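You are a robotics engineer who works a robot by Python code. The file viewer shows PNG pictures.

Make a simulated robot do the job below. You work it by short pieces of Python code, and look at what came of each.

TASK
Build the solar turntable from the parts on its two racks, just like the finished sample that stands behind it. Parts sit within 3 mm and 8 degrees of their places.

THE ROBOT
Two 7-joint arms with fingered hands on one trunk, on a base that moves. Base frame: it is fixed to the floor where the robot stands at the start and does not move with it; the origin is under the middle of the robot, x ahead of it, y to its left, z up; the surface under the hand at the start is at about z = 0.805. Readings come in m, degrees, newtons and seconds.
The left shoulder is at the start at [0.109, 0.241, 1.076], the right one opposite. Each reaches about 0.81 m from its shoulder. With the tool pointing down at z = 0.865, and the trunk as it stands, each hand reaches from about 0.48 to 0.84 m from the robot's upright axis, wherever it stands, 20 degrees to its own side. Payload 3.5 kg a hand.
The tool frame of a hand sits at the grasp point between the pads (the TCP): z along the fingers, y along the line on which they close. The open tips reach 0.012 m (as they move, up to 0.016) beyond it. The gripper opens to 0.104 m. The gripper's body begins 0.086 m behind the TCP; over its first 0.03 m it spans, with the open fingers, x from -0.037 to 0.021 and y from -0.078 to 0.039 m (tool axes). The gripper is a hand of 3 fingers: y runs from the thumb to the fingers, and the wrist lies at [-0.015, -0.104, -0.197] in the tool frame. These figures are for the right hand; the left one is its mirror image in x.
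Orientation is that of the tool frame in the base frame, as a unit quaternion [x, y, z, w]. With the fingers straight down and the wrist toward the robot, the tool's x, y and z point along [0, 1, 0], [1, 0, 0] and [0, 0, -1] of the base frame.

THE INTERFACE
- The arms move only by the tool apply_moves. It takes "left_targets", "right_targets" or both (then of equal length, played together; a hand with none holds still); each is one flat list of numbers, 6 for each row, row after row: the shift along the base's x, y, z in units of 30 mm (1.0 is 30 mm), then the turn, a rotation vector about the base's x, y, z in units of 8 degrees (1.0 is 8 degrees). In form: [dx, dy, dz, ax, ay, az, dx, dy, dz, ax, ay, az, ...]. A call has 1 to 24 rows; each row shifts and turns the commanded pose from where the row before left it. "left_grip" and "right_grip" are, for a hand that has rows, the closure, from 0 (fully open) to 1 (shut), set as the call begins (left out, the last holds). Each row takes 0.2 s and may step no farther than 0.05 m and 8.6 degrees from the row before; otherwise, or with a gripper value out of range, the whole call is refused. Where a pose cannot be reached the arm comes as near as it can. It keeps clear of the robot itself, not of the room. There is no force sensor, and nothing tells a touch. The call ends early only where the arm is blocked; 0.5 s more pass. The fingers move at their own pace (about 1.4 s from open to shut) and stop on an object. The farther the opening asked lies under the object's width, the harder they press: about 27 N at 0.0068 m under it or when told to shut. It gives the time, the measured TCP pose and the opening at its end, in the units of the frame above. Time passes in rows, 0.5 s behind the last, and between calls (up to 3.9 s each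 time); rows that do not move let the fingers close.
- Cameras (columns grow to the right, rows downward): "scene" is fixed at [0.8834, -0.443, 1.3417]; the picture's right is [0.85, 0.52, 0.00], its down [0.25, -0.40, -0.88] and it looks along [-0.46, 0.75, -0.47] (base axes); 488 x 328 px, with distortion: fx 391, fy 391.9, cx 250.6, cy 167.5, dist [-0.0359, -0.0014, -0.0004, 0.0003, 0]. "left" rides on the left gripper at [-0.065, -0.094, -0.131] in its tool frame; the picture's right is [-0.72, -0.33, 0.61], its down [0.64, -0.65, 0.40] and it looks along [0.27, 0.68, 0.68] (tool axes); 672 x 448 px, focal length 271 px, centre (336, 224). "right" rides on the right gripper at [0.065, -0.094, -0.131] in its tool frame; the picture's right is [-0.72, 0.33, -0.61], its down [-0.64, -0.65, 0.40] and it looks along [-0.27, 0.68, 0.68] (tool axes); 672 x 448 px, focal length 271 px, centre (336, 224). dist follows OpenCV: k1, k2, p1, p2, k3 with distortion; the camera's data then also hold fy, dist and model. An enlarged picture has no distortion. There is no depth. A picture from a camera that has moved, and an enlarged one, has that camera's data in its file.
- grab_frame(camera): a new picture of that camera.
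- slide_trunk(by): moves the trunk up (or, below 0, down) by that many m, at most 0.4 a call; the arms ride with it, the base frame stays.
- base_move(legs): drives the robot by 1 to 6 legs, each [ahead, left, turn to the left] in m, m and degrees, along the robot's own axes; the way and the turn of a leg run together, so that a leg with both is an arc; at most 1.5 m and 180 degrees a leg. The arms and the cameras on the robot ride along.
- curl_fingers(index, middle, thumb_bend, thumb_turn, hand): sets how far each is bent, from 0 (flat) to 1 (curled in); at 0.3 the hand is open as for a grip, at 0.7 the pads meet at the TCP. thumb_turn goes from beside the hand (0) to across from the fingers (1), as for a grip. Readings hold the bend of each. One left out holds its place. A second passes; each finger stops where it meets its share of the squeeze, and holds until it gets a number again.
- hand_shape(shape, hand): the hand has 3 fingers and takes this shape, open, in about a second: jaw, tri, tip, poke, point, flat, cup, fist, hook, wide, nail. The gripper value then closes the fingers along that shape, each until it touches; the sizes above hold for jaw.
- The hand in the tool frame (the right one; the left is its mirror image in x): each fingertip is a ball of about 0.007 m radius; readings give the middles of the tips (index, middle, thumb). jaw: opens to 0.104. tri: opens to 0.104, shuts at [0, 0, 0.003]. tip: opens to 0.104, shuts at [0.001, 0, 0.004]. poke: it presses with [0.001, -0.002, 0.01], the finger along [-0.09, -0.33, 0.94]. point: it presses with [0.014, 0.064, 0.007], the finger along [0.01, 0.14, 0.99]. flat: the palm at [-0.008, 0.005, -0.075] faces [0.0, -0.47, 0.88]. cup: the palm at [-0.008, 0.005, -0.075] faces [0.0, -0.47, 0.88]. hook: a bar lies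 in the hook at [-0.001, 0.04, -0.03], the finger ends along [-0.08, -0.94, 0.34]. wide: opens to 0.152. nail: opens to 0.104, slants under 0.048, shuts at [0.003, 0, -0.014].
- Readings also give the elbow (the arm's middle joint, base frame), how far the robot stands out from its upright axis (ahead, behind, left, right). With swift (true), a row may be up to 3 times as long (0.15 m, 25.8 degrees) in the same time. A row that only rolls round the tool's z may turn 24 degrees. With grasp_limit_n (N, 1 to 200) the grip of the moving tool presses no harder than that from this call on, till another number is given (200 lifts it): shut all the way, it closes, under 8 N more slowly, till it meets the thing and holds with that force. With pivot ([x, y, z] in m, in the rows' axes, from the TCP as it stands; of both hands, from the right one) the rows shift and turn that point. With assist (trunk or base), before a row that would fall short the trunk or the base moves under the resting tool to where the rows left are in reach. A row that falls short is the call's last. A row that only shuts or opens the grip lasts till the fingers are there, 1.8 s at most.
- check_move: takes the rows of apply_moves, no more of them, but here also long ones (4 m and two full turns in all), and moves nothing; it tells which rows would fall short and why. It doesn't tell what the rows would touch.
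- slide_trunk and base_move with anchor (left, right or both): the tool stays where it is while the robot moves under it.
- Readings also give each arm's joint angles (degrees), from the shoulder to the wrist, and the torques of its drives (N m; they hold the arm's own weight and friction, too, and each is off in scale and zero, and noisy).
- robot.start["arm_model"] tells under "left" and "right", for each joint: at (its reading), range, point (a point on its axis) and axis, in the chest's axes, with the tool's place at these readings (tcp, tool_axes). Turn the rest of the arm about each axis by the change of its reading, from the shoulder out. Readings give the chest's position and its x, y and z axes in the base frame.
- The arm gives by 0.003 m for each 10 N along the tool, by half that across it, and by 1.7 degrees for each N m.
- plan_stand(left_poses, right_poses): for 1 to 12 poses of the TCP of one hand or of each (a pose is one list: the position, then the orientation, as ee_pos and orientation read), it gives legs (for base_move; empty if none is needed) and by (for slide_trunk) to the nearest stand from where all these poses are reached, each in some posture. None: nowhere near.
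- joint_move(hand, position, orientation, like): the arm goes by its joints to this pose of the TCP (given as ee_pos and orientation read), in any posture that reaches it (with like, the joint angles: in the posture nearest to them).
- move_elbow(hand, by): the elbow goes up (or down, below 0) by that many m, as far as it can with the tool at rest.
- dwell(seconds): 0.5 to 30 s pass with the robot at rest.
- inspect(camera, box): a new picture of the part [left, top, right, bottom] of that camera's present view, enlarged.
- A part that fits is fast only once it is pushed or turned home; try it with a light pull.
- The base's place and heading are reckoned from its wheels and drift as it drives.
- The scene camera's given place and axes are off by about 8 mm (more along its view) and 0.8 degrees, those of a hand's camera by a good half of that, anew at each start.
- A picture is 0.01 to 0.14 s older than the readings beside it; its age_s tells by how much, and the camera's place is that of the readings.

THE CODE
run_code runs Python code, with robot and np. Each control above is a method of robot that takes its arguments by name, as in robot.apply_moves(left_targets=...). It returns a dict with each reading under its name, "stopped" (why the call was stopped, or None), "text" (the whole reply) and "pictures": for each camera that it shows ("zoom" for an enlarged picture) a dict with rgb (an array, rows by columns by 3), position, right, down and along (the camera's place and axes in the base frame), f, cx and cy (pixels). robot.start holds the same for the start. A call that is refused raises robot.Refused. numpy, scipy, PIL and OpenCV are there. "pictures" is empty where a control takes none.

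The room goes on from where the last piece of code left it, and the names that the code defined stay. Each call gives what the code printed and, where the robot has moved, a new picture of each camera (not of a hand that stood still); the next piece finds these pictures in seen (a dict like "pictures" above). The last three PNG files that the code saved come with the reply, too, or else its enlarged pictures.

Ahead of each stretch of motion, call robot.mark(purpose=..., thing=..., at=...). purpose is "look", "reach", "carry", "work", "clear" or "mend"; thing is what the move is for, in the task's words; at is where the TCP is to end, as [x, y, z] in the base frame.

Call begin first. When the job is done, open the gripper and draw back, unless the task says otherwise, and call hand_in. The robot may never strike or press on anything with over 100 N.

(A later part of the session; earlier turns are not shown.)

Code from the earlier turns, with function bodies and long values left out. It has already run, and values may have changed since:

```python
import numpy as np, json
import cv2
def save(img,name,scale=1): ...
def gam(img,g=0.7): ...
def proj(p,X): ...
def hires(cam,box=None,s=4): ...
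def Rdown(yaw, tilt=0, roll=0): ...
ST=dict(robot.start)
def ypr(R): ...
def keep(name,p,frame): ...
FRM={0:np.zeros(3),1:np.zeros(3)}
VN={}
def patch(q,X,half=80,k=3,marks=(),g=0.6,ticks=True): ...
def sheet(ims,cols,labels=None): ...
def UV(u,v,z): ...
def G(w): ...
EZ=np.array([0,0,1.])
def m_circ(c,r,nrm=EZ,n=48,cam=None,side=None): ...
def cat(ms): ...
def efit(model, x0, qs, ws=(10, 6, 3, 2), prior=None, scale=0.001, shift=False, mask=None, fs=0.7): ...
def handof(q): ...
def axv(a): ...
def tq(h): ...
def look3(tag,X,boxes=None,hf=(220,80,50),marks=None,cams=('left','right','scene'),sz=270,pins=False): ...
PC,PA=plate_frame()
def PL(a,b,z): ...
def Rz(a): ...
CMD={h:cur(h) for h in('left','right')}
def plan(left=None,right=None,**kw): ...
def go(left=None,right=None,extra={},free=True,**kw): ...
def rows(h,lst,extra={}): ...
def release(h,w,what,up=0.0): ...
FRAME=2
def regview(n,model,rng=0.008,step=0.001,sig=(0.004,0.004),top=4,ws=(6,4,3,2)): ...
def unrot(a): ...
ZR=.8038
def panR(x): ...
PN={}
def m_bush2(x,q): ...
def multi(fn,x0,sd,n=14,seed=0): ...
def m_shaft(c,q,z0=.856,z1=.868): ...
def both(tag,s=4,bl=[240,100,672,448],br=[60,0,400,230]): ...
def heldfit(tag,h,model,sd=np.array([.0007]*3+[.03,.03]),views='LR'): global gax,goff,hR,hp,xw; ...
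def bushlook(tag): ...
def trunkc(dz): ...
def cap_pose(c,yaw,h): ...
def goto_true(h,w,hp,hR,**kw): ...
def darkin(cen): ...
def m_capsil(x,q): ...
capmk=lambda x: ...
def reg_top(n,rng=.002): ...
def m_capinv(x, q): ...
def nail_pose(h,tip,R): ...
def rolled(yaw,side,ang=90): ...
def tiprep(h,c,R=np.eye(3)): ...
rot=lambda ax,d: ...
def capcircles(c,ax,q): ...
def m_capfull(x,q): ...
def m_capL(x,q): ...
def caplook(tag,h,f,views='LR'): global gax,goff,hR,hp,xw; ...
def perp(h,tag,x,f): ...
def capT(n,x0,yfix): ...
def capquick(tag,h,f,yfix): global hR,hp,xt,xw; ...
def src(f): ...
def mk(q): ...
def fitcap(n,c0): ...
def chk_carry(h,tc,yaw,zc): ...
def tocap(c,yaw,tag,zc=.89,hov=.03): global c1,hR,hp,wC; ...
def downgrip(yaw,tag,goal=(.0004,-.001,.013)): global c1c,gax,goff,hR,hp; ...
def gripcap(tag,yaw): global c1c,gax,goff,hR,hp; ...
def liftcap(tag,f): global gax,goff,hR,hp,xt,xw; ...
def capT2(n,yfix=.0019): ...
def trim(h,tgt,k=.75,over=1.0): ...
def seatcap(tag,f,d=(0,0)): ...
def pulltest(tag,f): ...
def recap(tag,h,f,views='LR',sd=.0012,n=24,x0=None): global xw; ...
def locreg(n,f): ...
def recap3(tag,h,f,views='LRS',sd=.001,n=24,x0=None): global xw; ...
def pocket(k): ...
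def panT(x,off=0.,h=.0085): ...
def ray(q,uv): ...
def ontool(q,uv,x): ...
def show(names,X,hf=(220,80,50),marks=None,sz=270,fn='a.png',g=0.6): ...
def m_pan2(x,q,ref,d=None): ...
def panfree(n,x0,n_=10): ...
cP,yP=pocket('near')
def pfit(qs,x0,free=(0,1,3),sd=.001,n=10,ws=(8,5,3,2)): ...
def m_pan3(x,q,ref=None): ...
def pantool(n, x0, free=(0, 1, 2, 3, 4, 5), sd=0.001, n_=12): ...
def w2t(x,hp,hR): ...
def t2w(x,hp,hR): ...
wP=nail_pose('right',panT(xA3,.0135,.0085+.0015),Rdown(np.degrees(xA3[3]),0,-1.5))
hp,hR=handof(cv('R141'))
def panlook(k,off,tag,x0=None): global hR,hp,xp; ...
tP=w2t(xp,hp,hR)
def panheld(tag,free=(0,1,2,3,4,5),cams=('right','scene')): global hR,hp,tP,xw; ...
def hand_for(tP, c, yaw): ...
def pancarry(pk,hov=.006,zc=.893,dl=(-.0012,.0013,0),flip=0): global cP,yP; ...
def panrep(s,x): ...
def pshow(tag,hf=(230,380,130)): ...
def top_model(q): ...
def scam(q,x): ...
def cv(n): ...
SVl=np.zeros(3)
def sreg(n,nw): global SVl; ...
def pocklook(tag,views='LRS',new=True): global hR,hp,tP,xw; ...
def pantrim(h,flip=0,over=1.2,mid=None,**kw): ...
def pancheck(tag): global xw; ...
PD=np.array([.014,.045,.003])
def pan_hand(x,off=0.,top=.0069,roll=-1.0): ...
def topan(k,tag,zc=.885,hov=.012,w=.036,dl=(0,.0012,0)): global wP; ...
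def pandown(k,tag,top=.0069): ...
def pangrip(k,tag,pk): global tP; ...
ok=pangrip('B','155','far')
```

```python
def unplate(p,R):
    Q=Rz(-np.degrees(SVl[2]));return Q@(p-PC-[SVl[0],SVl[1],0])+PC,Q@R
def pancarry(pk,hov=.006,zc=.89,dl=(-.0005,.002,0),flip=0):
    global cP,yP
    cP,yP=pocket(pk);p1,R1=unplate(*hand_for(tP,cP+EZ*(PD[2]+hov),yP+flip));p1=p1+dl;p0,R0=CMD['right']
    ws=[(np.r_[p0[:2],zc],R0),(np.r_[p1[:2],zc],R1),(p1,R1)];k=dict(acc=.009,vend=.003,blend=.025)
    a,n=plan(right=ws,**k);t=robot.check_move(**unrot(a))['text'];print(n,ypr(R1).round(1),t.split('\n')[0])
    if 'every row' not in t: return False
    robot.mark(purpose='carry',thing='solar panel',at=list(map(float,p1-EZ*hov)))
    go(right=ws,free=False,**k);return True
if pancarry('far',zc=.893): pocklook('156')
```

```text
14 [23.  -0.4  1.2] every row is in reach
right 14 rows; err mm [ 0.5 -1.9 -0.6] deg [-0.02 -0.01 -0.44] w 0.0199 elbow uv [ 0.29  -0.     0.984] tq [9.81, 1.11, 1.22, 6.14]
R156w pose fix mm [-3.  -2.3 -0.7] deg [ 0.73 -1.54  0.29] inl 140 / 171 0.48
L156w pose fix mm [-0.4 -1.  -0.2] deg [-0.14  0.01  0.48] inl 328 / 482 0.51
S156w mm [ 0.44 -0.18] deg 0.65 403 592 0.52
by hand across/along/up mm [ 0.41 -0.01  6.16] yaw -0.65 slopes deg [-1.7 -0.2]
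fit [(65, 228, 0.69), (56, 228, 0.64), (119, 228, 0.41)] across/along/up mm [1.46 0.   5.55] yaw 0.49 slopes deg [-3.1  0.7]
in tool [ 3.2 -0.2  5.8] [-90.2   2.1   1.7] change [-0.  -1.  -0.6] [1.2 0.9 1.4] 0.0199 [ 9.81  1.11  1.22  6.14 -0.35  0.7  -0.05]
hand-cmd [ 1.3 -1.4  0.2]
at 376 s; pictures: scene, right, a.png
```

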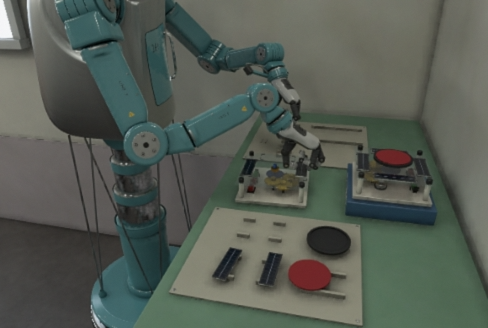

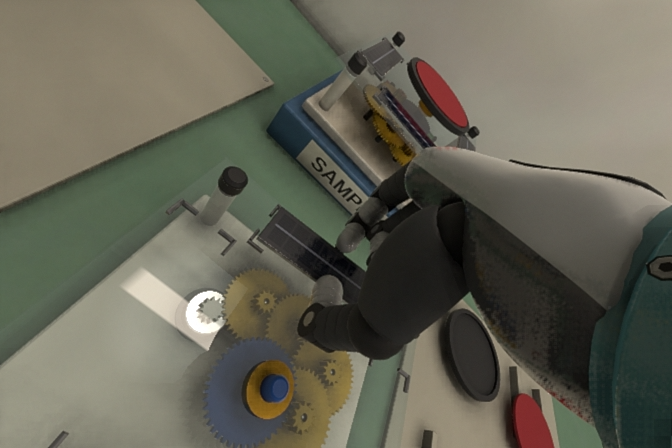

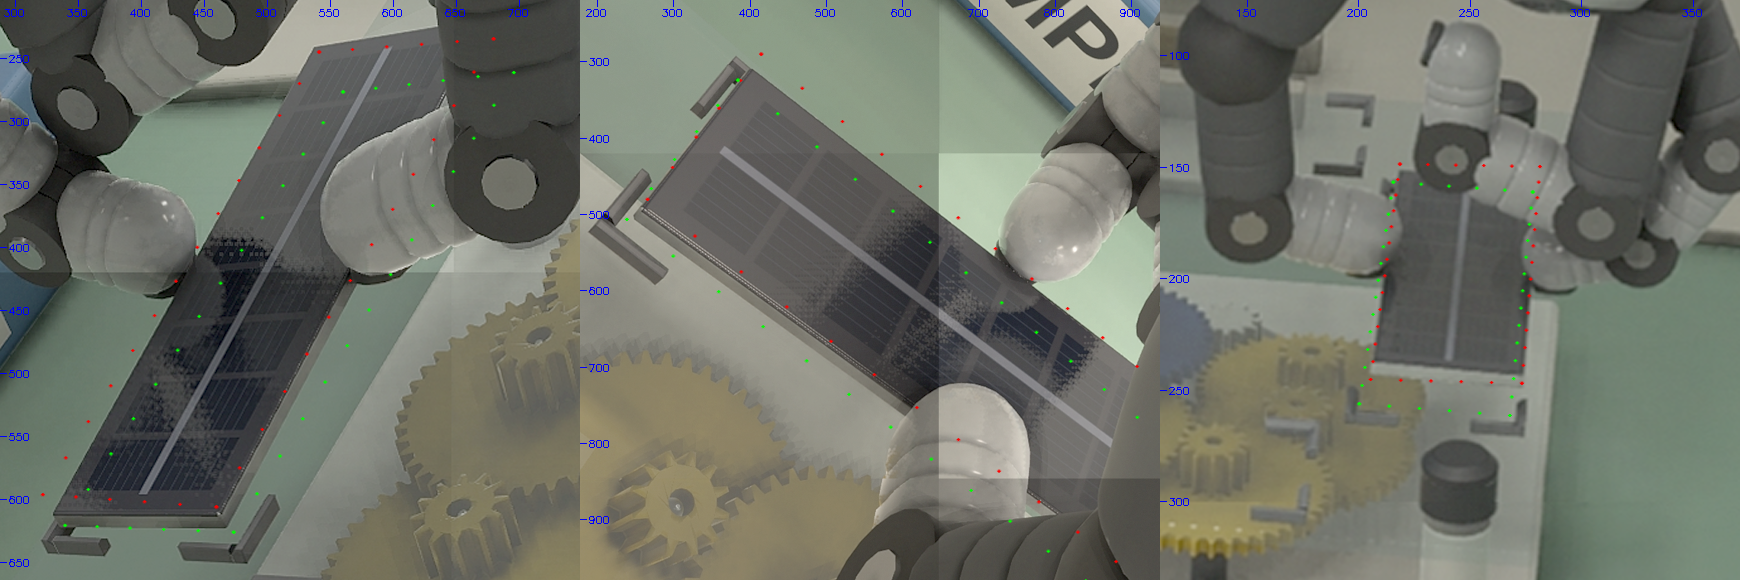

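```python
def pwide(qs,x0,sl=(-.12,-.08,-.04,0,.04,.08,.12)):
    o=[];R=Rz(yP)
    for s in sl:
        x=x0.copy();x[4:]=(R@[0,s,0])[:2]
        y,st=pfit(qs,x,(0,1,2,3,4,5),sd=.001,n=4,ws=(10,6,4,2));o.append((sum(a[0] for a in st),y,st))
    o.sort(key=lambda a:-a[0]);return o[0][1:]
xw,st=pwide([cv('L156'),cv('S156')],np.r_[cP+EZ*.009,np.radians(yP),0,0]);panrep(str(st),xw)
regview('R156w',top_model,rng=.003,sig=(.0003,.0015));VN['R156']=VN['R156w']
hp,hR=handof(cv('R156'));t=w2t(xw,hp,hR);print(t[:3]*1000,np.degrees(t[3:]))
t,st,q=pantool('R156',t,sd=.0008,n_=10);print(t[:3]*1000,np.degrees(t[3:]),st);panrep('by hand',t2w(t,hp,hR))
pshow('156')
q=cv('R156w');save(patch(q,PL(.03,.02,.855),400,.75,[(top_model(q)[0],(255,0,0))]),'b.png')
```

```text
[(178, 228, 0.42), (130, 228, 0.35)] across/along/up mm [1.49 0.32 5.77] yaw 0.65 slopes deg [1.7 3.6]
R156w pose fix mm [ 1.3 -0.4  1.1] deg [-0.   -0.    0.42] inl 119 / 169 0.42
[3.4137 0.8272 7.0106] [-90.2213   4.7901  -1.4856]
[3.1397 0.8602 6.7217] [-90.1097   4.5738  -1.2905] [(137, 228, 0.56)]
by hand across/along/up mm [1.46 0.05 5.48] yaw 0.76 slopes deg [1.5 3.4]
at 376 s; pictures: a.png, b.png
```

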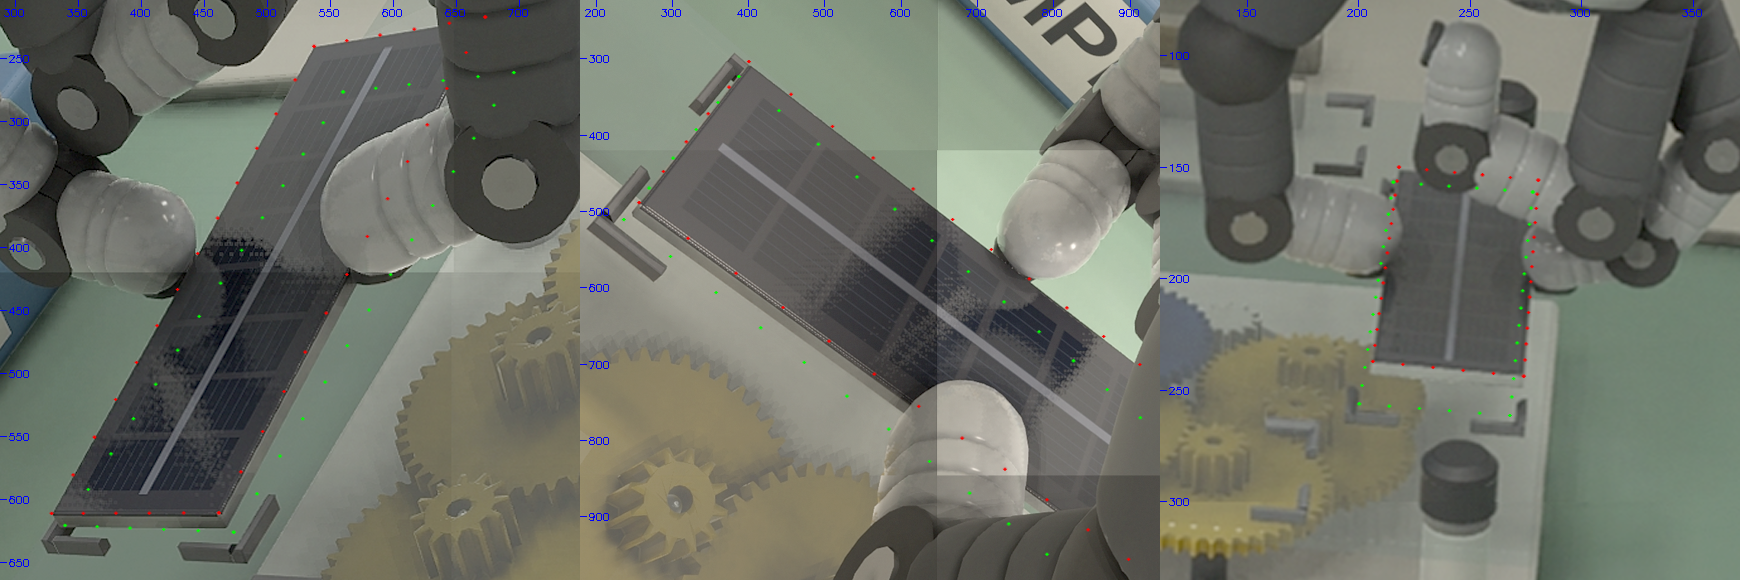

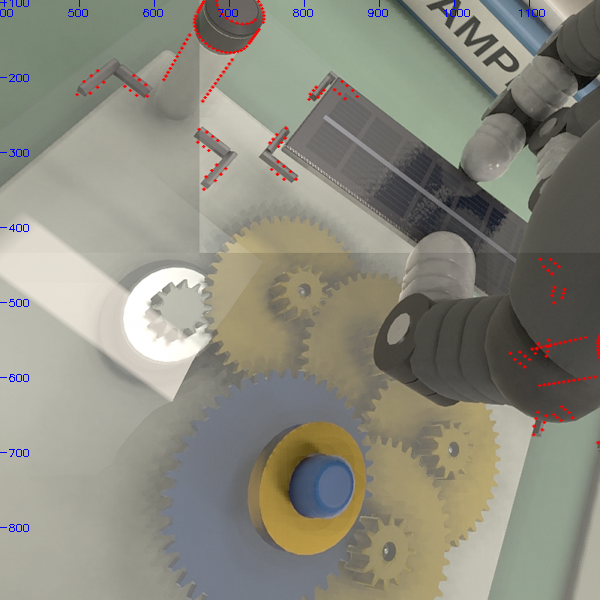

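```python
tP=w2t(xw,hp,hR)
def pocklook(tag,views='LS',new=True):
    global hp,hR,xw,tP
    if new:
        ns=look3(tag,cP+EZ*.004,boxes={'right':(110,110),'scene':(40,34),'left':(84,74)})
        for cam,c in(('right','R'),('left','L')):
            q=cv(c+tag);k=271.2/q['f'];P=np.array([PL(a,b,z) for a in(-.09,.09) for b in(-.09,.09) for z in(.81,.865)]);P=P[(P-q['position'])@q['along']>.02]
            uv=(proj(q,P)-[q['cx'],q['cy']])*k+[336,224];l,t=np.clip(uv.min(0),0,[672,448]);r,b=np.clip(uv.max(0),0,[672,448])
            if cam=='right': r=min(r,420)
            keep(c+tag+'w',hires(cam,[int(l),int(t),int(r),int(b)],3 if cam=='right' else 5),FRAME)
            regview(c+tag+'w',top_model,rng=.003,sig=(.0004 if cam=='right' else .001,.0015));VN[c+tag]=VN[c+tag+'w']
        keep('S'+tag+'w',hires('scene',[225,140,320,215],6),FRAME);sreg('S'+tag,'S'+tag+'w')
    hp,hR=handof(cv('R'+tag));x0=t2w(tP,hp,hR);panrep('by hand',x0)
    xw,st=pwide([cv(c+tag) for c in views],x0,(-.05,-.02,0,.02,.05));panrep('fit '+str(st),xw);t=w2t(xw,hp,hR)
    print('in tool',(t[:3]*1000).round(1),np.degrees(t[3:]).round(1),'change',((t-tP)[:3]*1000).round(1),np.degrees((t-tP)[3:]).round(1),ST['right_width'],tq('right'));tP=t
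    print('hand-cmd',((hp-CMD['right'][0])*1000).round(1))
    pshow(tag)
pantrim(-.0006,mid=.15,over=1.1,acc=.004,v=.008)
pocklook('157')
```

```text
right 4 rows; err mm [ 0.6 -0.7  0.6] deg [ 0.13  0.29 -0.12] w 0.0203 elbow uv [ 0.277 -0.007  0.98 ] tq [8.54, 1.43, 1.04, 5.38]
R157w pose fix mm [0.8 0.2 0.8] deg [ 0.01 -0.    0.26] inl 119 / 161 0.48
L157w pose fix mm [-1.1 -1.2 -0.4] deg [-0.11 -0.06  0.58] inl 382 / 494 0.52
S157w mm [ 0.48 -0.22] deg 0.65 427 592 0.53
by hand across/along/up mm [-1.4  -0.52  1.52] yaw 0.11 slopes deg [ 0.2 -0.1]
fit [(175, 228, 0.38), (135, 228, 0.4)] across/along/up mm [-0.68 -0.44  1.27] yaw 0.98 slopes deg [-0.1 -1.8]
in tool [3.5 0.1 6.7] [-89.4   3.1  -1.2] change [ 0.1 -0.7 -0.3] [ 0.9 -1.7  0.3] 0.0203 [ 8.54  1.43  1.04  5.38 -0.22  0.39 -0.09]
hand-cmd [ 1.1 -1.9  1.3]
at 378 s; pictures: scene, right, a.png
```

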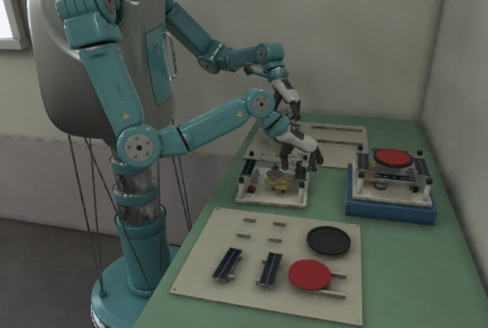

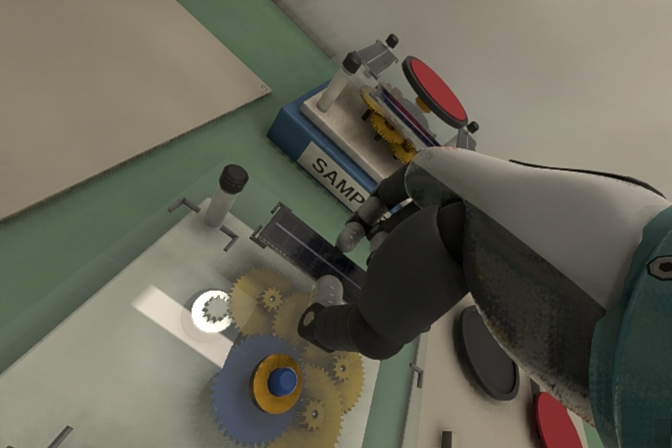

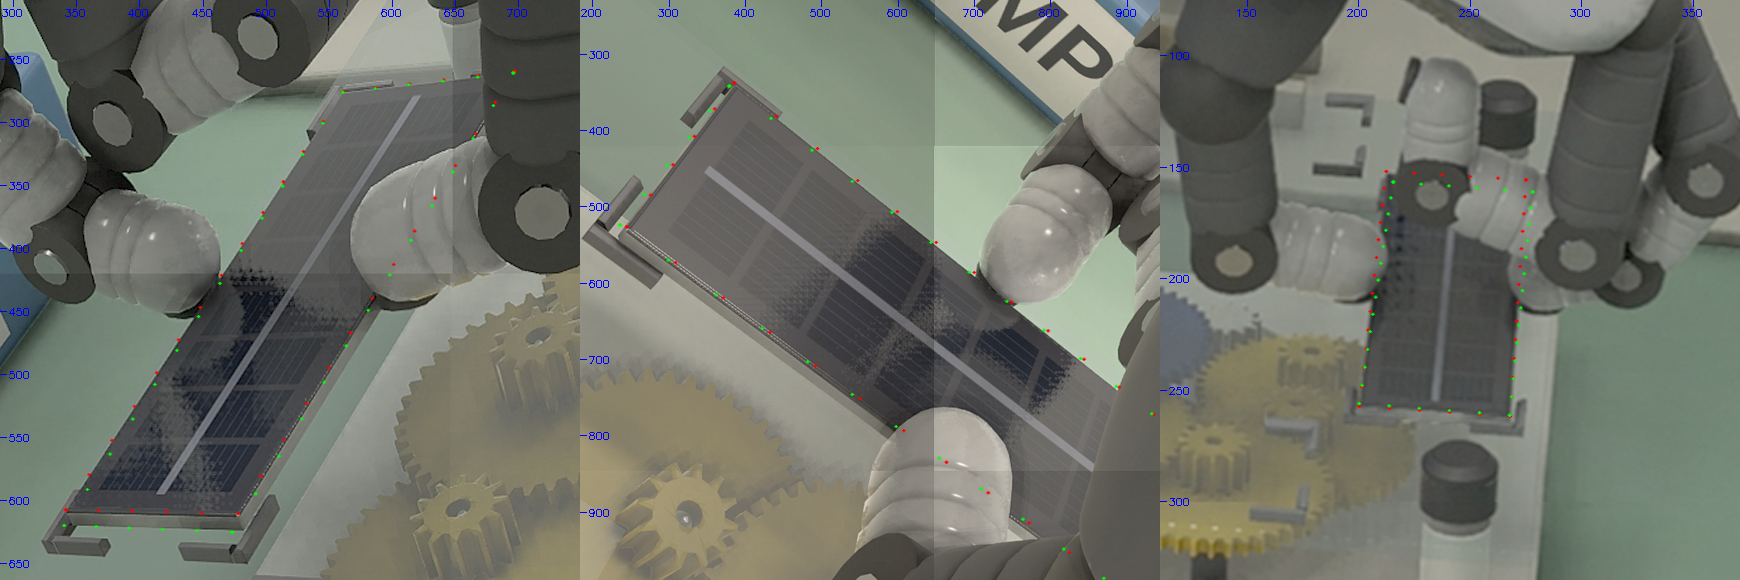

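```python
d=Rz(yP)@[.0009,.0004,0]
rows('right',[(d[0],d[1],0,0,0,-1.1),(0,0,-.001),(0,0,-.001)])
pocklook('158')
```

```text
R158w pose fix mm [-0.2 -1.2  2.5] deg [ 0.   -0.    0.18] inl 115 / 151 0.51
L158w pose fix mm [-0.7 -1.2 -0.1] deg [-0.09  0.    0.55] inl 343 / 487 0.48
S158w mm [ 0.41 -0.21] deg 0.67 401 592 0.54
by hand across/along/up mm [-0.47 -0.56  1.27] yaw -0.16 slopes deg [-0.1 -1.7]
fit [(174, 228, 0.41), (128, 228, 0.42)] across/along/up mm [ 0.21 -0.25  0.12] yaw 0.71 slopes deg [-0.1 -0.3]
in tool [ 3.7 -0.5  5.6] [-88.5   4.5  -1.2] change [ 0.2 -0.6 -1.2] [ 0.9  1.5 -0. ] 0.0208 [ 8.44  1.39  1.03  3.63 -0.28  0.59 -0.12]
hand-cmd [ 0.6 -2.7  3.3]
at 378 s; pictures: scene, a.png
```

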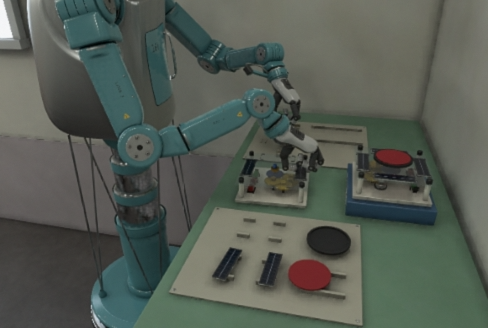

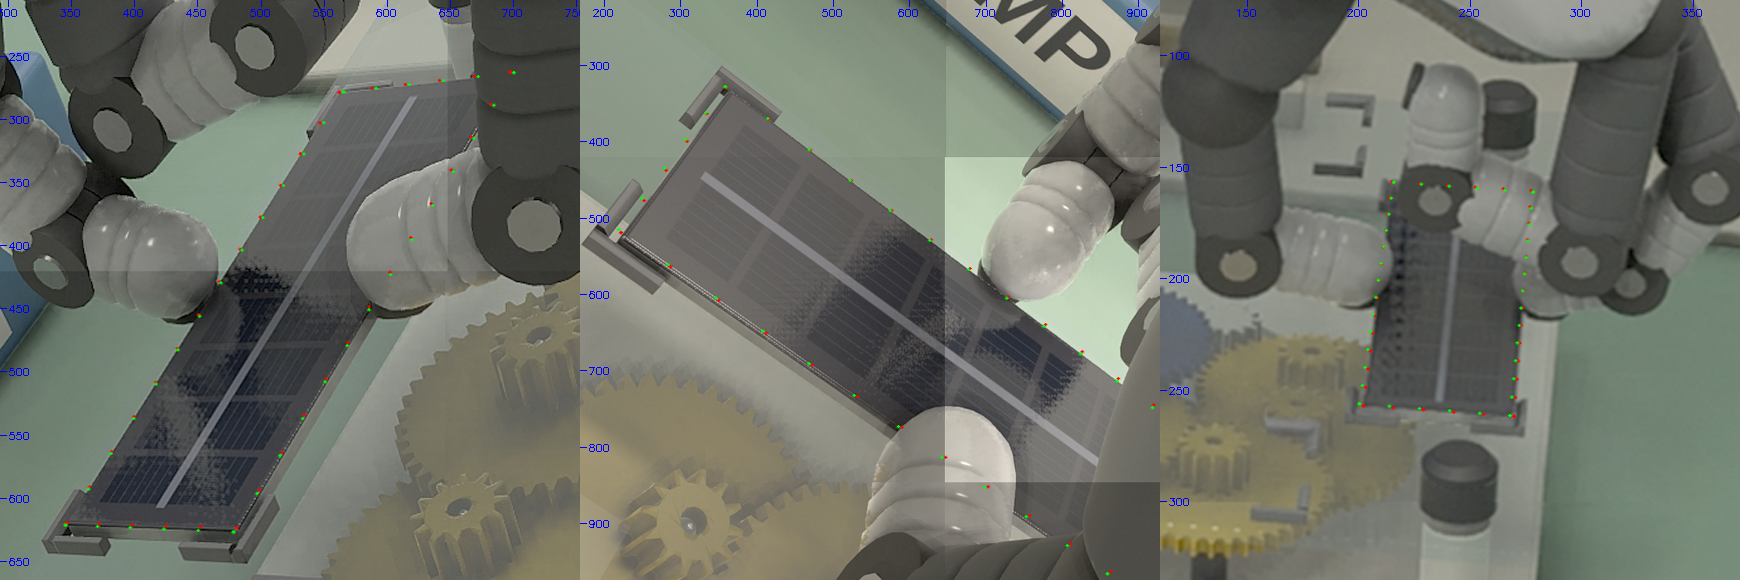

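```python
release('right',0.033,'solar panel',up=.001)
pancheck('159')
e=(xw[:3]-cP-EZ*PD[2])
if abs(e[2])<.0006 and np.abs(xw[4:]).max()<.012: topan('D','160',zc=.893,dl=(0,.002,0))
```

```text
L159w pose fix mm [-0.8 -1.1 -0.1] deg [-0.11 -0.    0.54] inl 336 / 473 0.48
S159w mm [ 0.48 -0.24] deg 0.62 409 592 0.53
released [(186, 228, 0.43), (149, 228, 0.43)] across/along/up mm [-0.26 -0.35 -0.  ] yaw 0.08 slopes deg [ 0.4 -0.2]
15 every row is in reach
right 15 rows; err mm [ 1.5 -0.   0.6] deg [ 0.36 -0.13 -0.1 ] w 0.0361 elbow uv [ 0.216 -0.151  1.031] tq [7.03, 7.78, 2.77, 4.25]
panel fit [-0.1 -0.  -1.9] -0.08 [(156, 228, 0.44)]
tips [[26.3, 0.0, 22.3], [-25.2, 0.5, 23.3]] hand-cmd [ 0.2 -1.5 -2. ] 0.0361 [[0.0016, 0.0249, -0.0142], [0.0019, -0.0266, -0.0154]] [ 7.03  7.78  2.77  4.25 -0.07  0.67 -0.06]
hand ypr [16.5  0.2 -0.7] panel yaw 16.6 cmd [0.6171 0.0516 0.8218]
in tool [ 1.7  1.4 -5. ] top at grip -5.02 hand z - cmd (by panel) -0.1
at 383 s; pictures: scene, right, b.png, a.png
```

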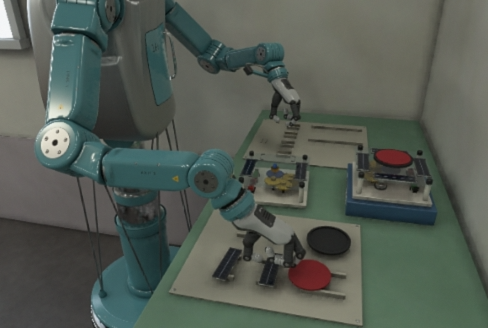

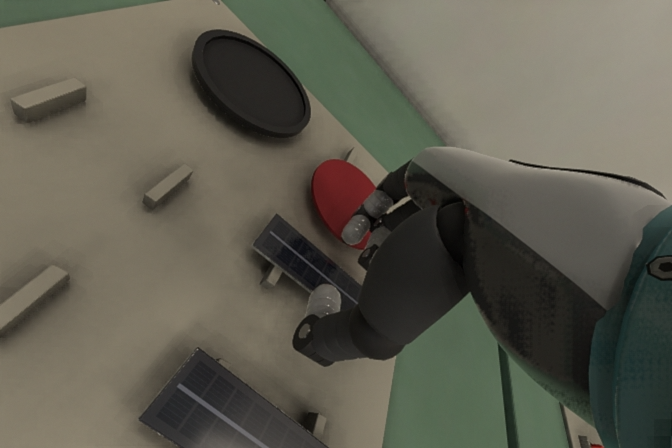

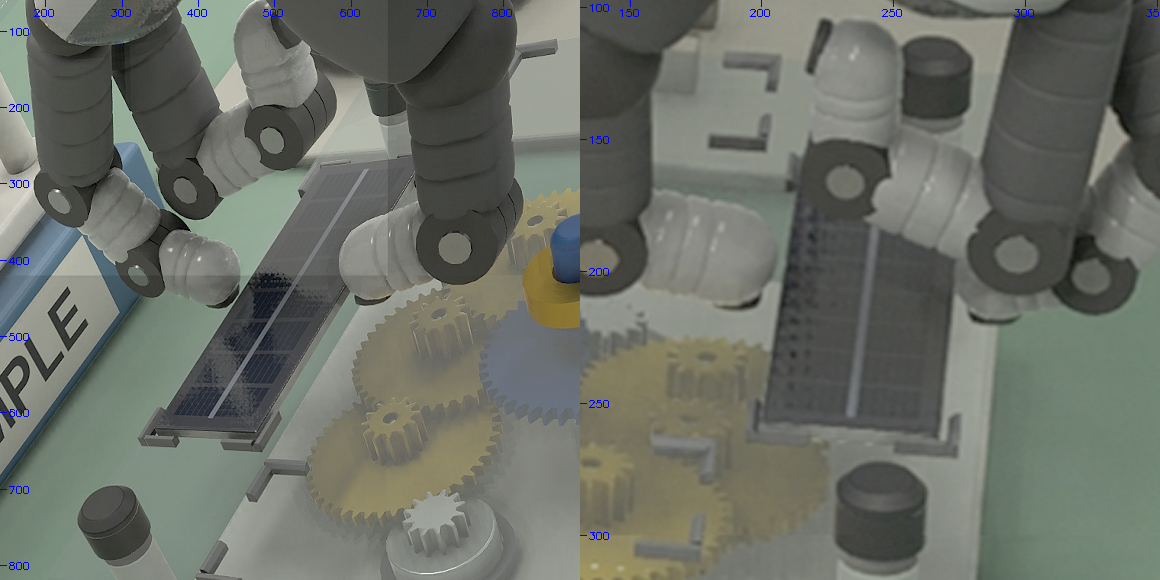

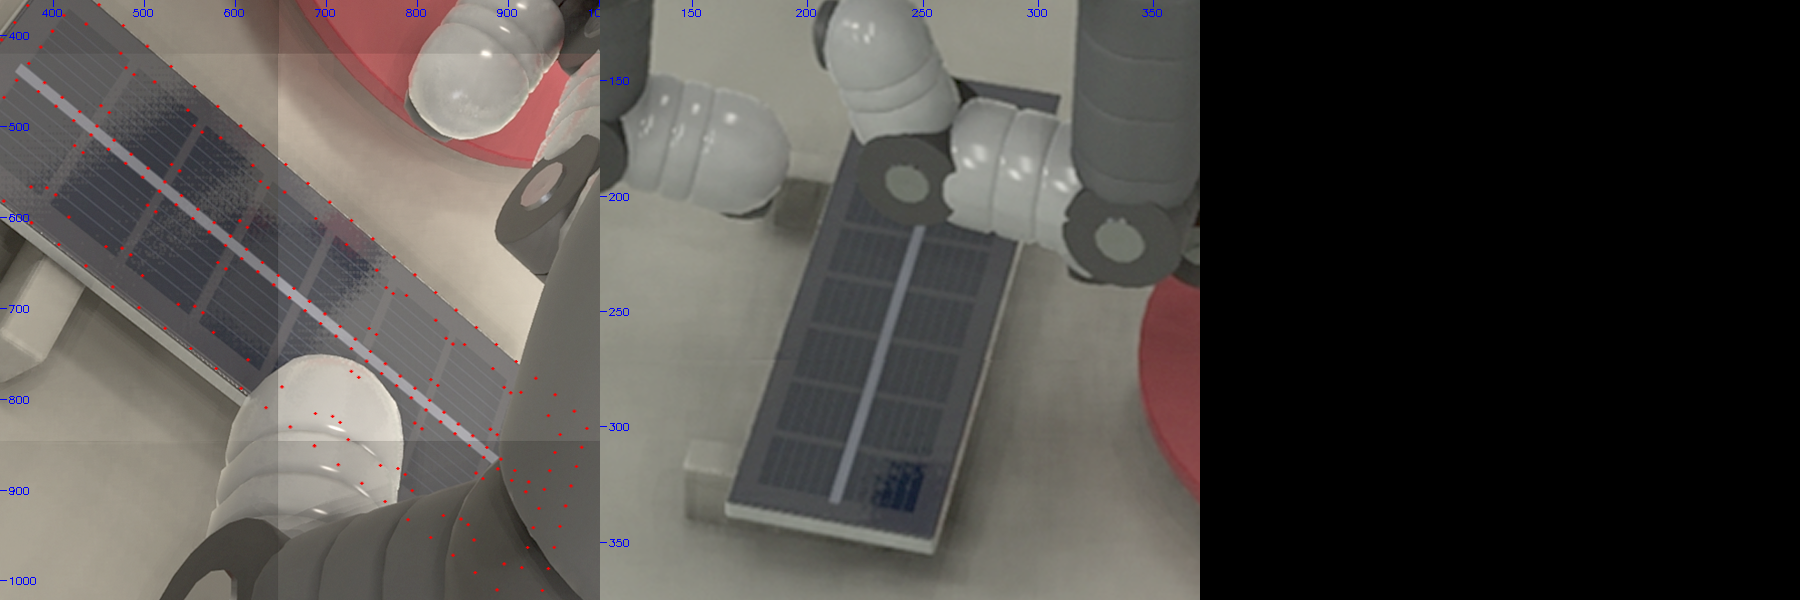

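```python
XM=UV(.674,-.153,ZR+.014);XPl=UV(.704,-.041,ZR+.015)
keep('R161',hires('right',[180,20,400,260],6),FRAME);keep('S161',hires('scene',[280,215,365,305],6),FRAME)
for n in('R161','S161'):
    q=cv(n);save(cv2.resize(gam(q['rgb'],.5),None,fx=.65 if n[0]=='R' else 1.6,fy=.65 if n[0]=='R' else 1.6,interpolation=cv2.INTER_CUBIC),n[0]+'.png');print(q['rgb'].shape)
```

```text
(1440, 1320, 3)
(540, 510, 3)
at 383 s; pictures: R.png, S.png
```

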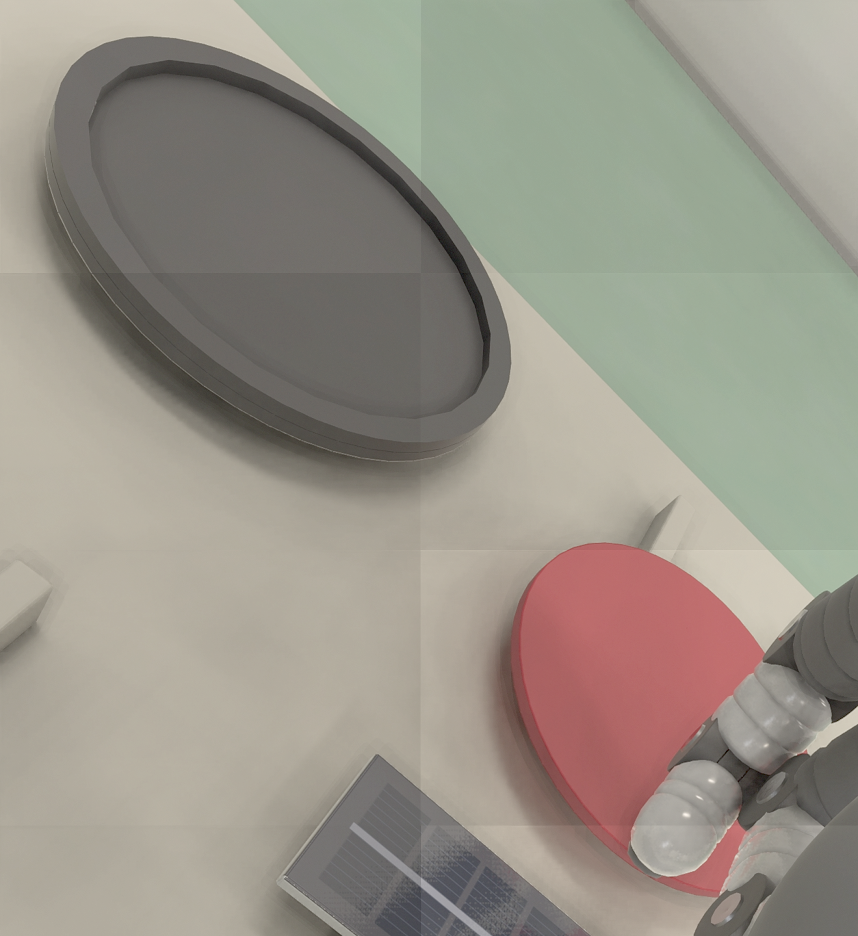

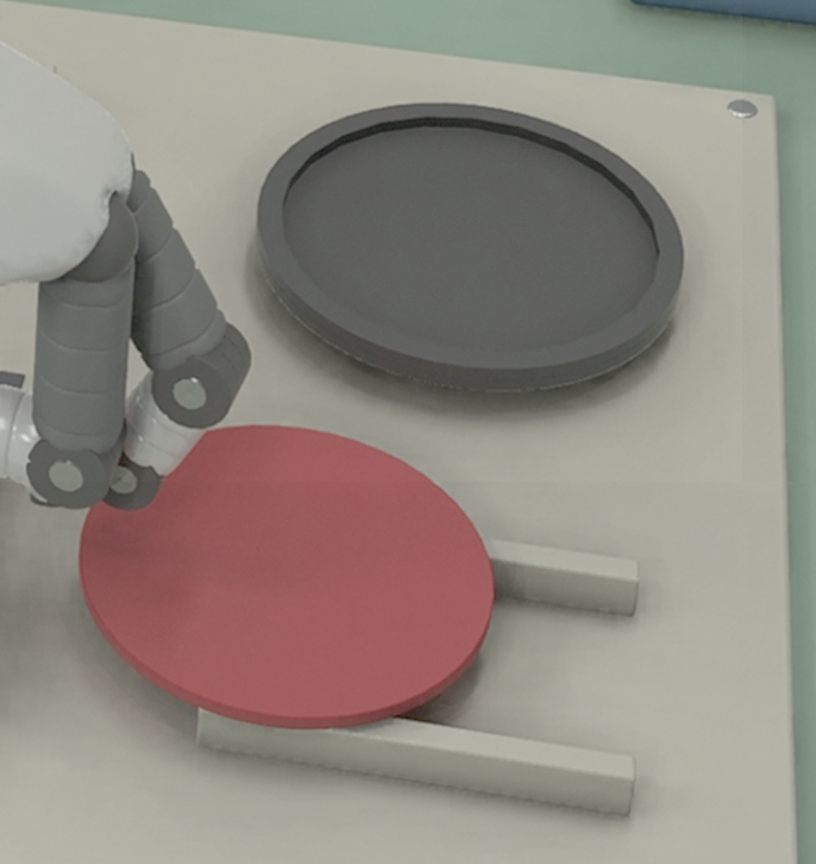

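```python
dv=PN['D'][:3]-xp[:3];f2=FRM[2];print(dv,f2)
VN['R161']=np.r_[0,0,0,Rz(-np.degrees(f2[2]))@dv]
def m_mat(x,q,d=None):
    r,t=MD if d is None else d;c=x[:3];a=axv(x[3:5]);cam=q['position']
    return cat([m_circ(c,r,a,72),m_circ(c-a*t,r,a,60,cam,'near')])
def m_plat(x,q,d=None):
    R,h,ri,dp=TD if d is None else d;c=x[:3];a=axv(x[3:5]);cam=q['position']
    return cat([m_circ(c,R,a,72),m_circ(c-a*h,R,a,60,cam,'near'),m_circ(c,ri,a,60,cam,'far'),m_circ(c-a*dp,ri,a,40,cam,'far')])
def onz(q,uv,z):
    o,d=ray(q,uv);return o+d*(z-o[2])/d[2]
qs=[cv('S161'),cv('R161')]
def circ3(P):
    A=np.c_[2*P[:,:2],np.ones(len(P))];s=np.linalg.lstsq(A,(P[:,:2]**2).sum(1),rcond=None)[0];return s[:2],np.sqrt(s[2]+s[:2]@s[:2])
for z in(.816,.817,.818,.819):
    a=circ3(np.array([onz(qs[0],np.array(p)/1.6,z) for p in((80,555),(270,426),(494,592),(310,717),(130,650),(420,472))]))
    b=circ3(np.array([onz(qs[1],np.array(p)/.65,z) for p in((603,543),(521,650),(560,775),(700,590),(760,650))]))
    print('mat',z,a,b)
for z in(.816,.818,.820,.822):
    a=circ3(np.array([onz(qs[0],np.array(p)/1.6,z) for p in((258,215),(450,103),(683,257),(500,369),(330,322),(610,150))]))
    b=circ3(np.array([onz(qs[1],np.array(p)/.65,z) for p in((150,37),(55,130),(511,360),(415,441),(340,107),(200,358))]))
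    print('plat',z,a,b)
```

```text
[0.0001 0.     0.0019] [-0.0003  0.0014  0.003 ]
mat 0.816 (array([0.6849, 0.0759]), np.float64(0.039949343522569486)) (array([0.6873, 0.0736]), np.float64(0.04019736749113536))
mat 0.817 (array([0.6853, 0.0749]), np.float64(0.03987308625653031)) (array([0.6859, 0.0737]), np.float64(0.03989702208606076))
mat 0.818 (array([0.6857, 0.0739]), np.float64(0.03979682899048553)) (array([0.6846, 0.0737]), np.float64(0.03959667668098147))
mat 0.819 (array([0.6861, 0.0729]), np.float64(0.0397205717244435)) (array([0.6833, 0.0738]), np.float64(0.039296331275905844))
plat 0.816 (array([0.6769, 0.1917]), np.float64(0.04611913745074744)) (array([0.6801, 0.1915]), np.float64(0.047208242858101934))
plat 0.818 (array([0.6777, 0.1892]), np.float64(0.04594306850823163)) (array([0.6776, 0.1898]), np.float64(0.04650278477917548))
plat 0.82 (array([0.6785, 0.1868]), np.float64(0.04576699956570423)) (array([0.675 , 0.1882]), np.float64(0.04579732670023537))
plat 0.822 (array([0.6793, 0.1843]), np.float64(0.04559093062319372)) (array([0.6725, 0.1866]), np.float64(0.04509186862130926))
at 383 s; pictures: none, as the robot has not moved
```

```python
y,st=multi(lambda y:efit(lambda y,q:m_mat(y[:5],q,y[5:]),y,qs,ws=(10,6,3,2),prior=[.003]*3+[.03,.03,.002,.002],scale=[1e-3]*3+[.02,.02,1e-3,1e-3]),np.array([.6854,.0742,.8173,0,0,.04,.0035]),np.array([.0005]*3+[.005,.005,.0003,.0005]),8)
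xM=y[:5];MD=y[5:];print('mat',xM,MD,st)
y,st=multi(lambda y:efit(lambda y,q:m_plat(y[:5],q,y[5:]),y,qs,ws=(10,6,3,2),prior=[.003]*3+[.03,.03]+[.002]*4,scale=[1e-3]*3+[.02,.02]+[1e-3]*4),np.array([.6777,.1893,.818,0,0,.046,.0065,.0405,.003]),np.array([.0005]*3+[.005,.005,.0003,.0005,.0003,.0003]),10)
xT=y[:5];TD=y[5:];print('plat',xT,TD,st)
save(sheet([patch(q,xT[:3],h_,290/h_,[(m_plat(xT,q)[0],(255,0,0))],g=.5) for q,h_ in zip(qs,(145,400))]+[patch(qs[0],xM[:3],145,2,[(m_mat(xM,qs[0])[0],(0,255,0))])],3),'a.png')
print('mat centre in panel D frame',(xM[:3]-PN['D'][:3])@panR(PN['D'])*1000)
```

```text
mat [ 0.6855  0.0738  0.818  -0.0013 -0.0004] [0.04   0.0031] [(87, 102, 0.29), (75, 102, 0.5)]
plat [ 0.6778  0.1898  0.8179 -0.0015 -0.0002] [0.0461 0.0062 0.0407 0.003 ] [(131, 152, 0.65), (138, 152, 0.36)]
mat centre in panel D frame [73.4931  1.4828  1.3783]
at 383 s; pictures: a.png
```

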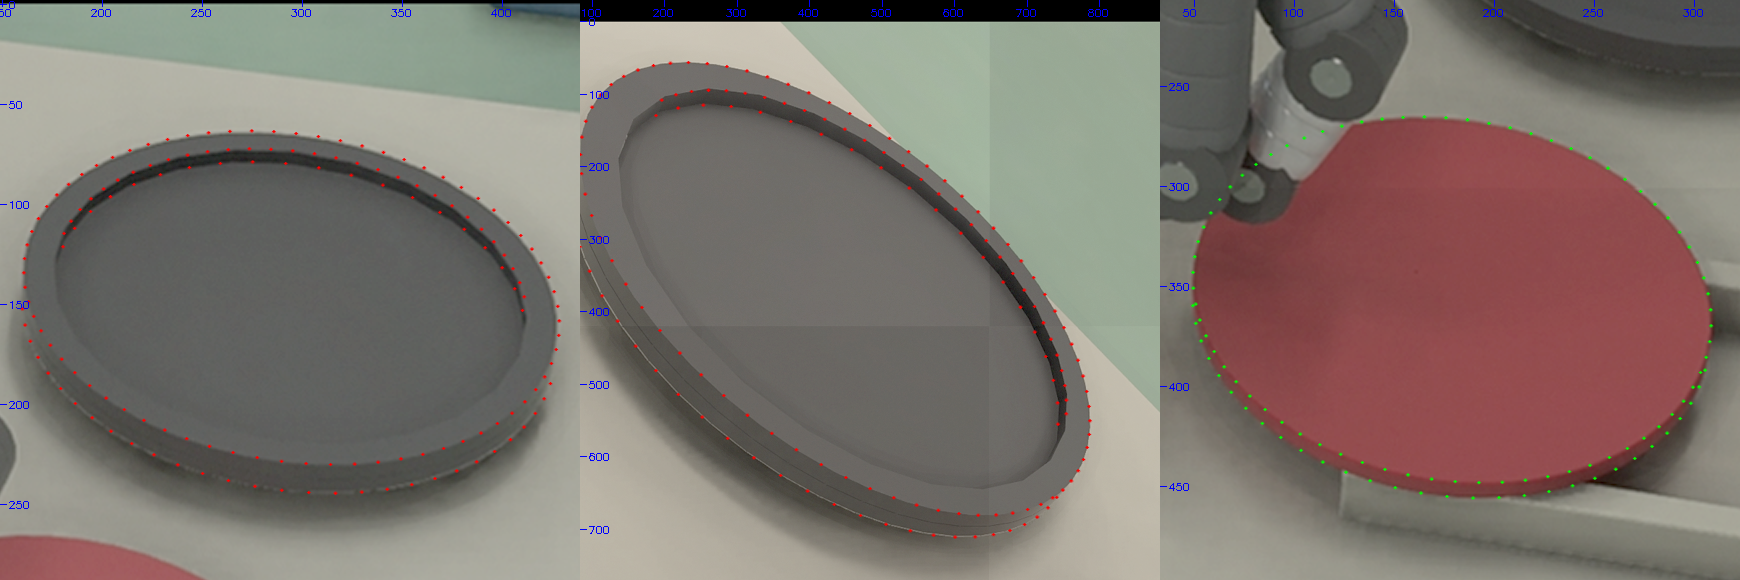

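```python
def pandown(k,tag,top=.0069,off=0.,acr=0.,w=None,wk=.4):
    t=w2t(xp,hp,hR);tg=t[2]-t[4]*(.002-t[0])-t[5]*(-.001-t[1]);tk=CMD['right'][0][2]+.0003-PN[k][2];dz=-(top-((1-wk)*tg+wk*(-tk)))
    c=hp+hR@[.002,-.001,-top];d=np.r_[(xp[:3]+panR(xp)@[acr,off,0]-c)[:2],dz];p0,R0=CMD['right'];Q=Rz(np.degrees(xp[3])+1.0-ypr(hR)[0]);print(d,tg,-tk)
    go(right=[(p0+d*[1,1,.25],Q@R0),(p0+d,Q@R0)],acc=.004,vend=.002,free=False,extra={} if w is None else {'right_grip':G(w)})
    panlook(k,off,tag)
pandown('D','162',off=.007,acr=-.0007,w=.027)
```

```text
[-0.0029  0.006  -0.0121] -0.00502360073277133 -0.005435955716295404
right 4 rows; err mm [ 0.8 -0.9 -0.6] deg [ 0.36 -0.12 -0.18] w 0.0281 elbow uv [ 0.216 -0.148  1.03 ] tq [6.76, 7.74, 2.96, 4.71]
panel fit [-0.8  1.4 -0. ] -0.11 [(128, 228, 0.45)]
tips [[21.6, -0.3, 9.9], [-21.0, -0.8, 11.1]] hand-cmd [-0.6 -0.5 -0.3] 0.0281 [[0.0016, 0.0215, -0.0141], [0.0019, -0.0211, -0.0154]] [ 6.76  7.74  2.96  4.71 -0.05  0.65 -0.06]
hand ypr [17.7  0.1 -0.7] panel yaw 16.6 cmd [0.6142 0.0576 0.8097]
in tool [-4.6  0.2  7.2] top at grip 7.28 hand z - cmd (by panel) -0.3
at 384 s; pictures: scene, right, a.png
```

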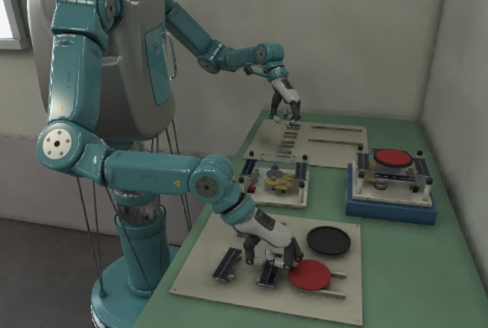

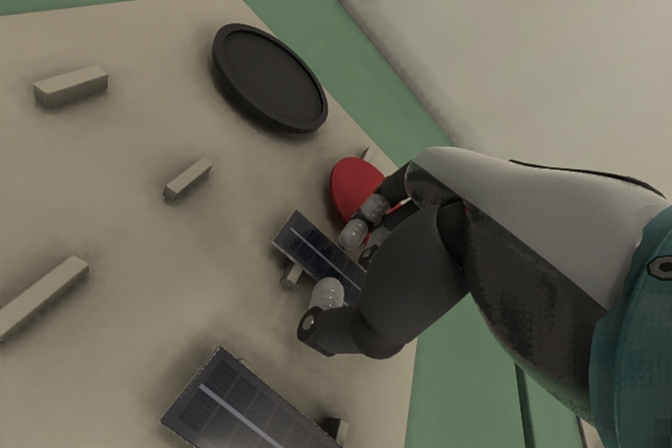

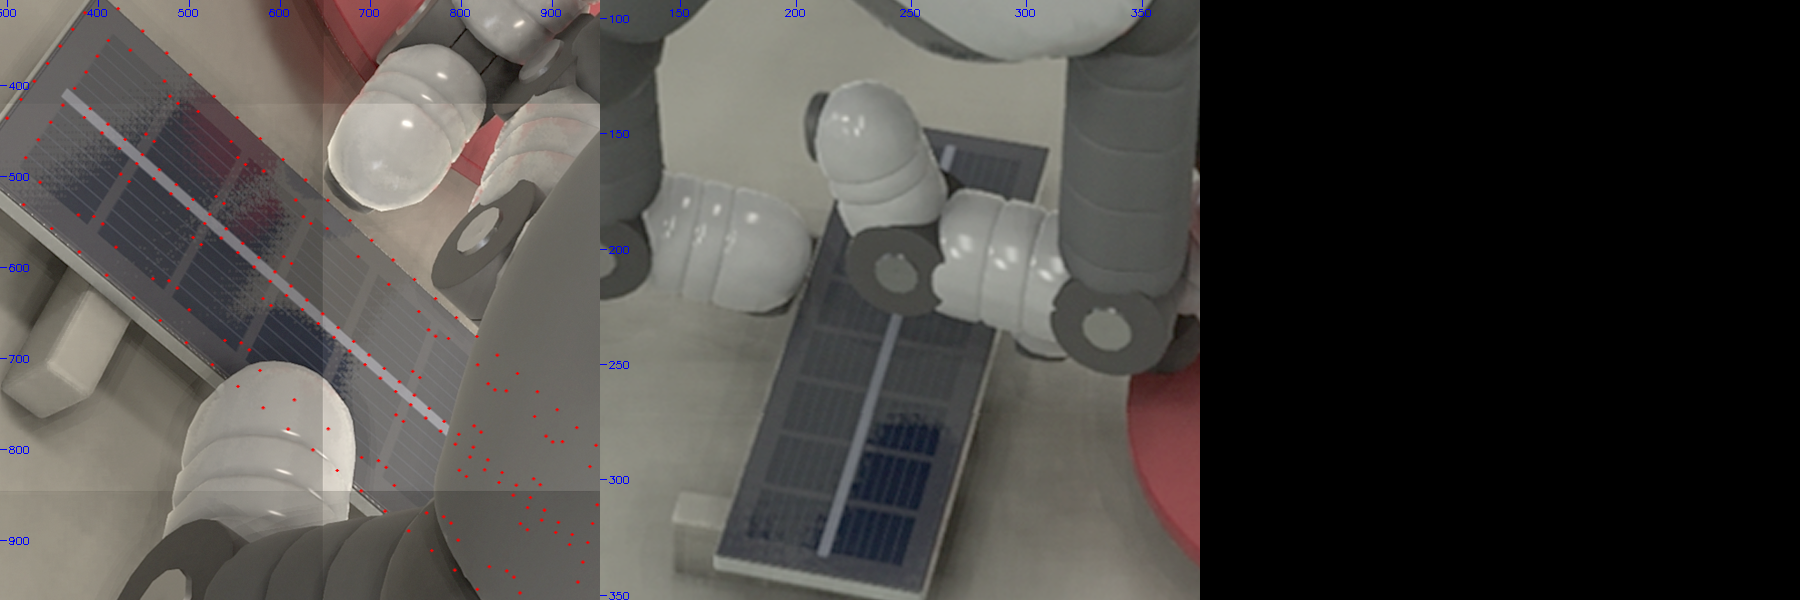

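```python
ok=pangrip('D','163','left');print(ok)
cP,yP=pocket('left');p1,R1=unplate(*hand_for(tP,cP+EZ*.009,yP));print(p1,ypr(R1))
```

```text
panel fit [0.6 0.3 0.2] -0.56 [(119, 228, 0.46)]
tips [[18.3, 7.1, 9.8], [-20.6, 6.7, 11.0]] hand-cmd [-0.6 -0.5  0.1] 0.0232 [[0.002, 0.019, -0.0138], [0.0027, -0.0199, -0.0151]] [ 6.49  7.83  2.87  4.33 -0.07  0.64 -0.08]
hand ypr [17.7  0.1 -0.7] panel yaw 16.0 cmd [0.6142 0.0576 0.8097]
in tool [-4.5 -0.5  7. ] top at grip 7.04 hand z - cmd (by panel) -0.1
check grip
False
[0.4373 0.4009 0.8572] [113.3471   0.1363  -0.6925]
at 385 s; pictures: scene, right, a.png
```

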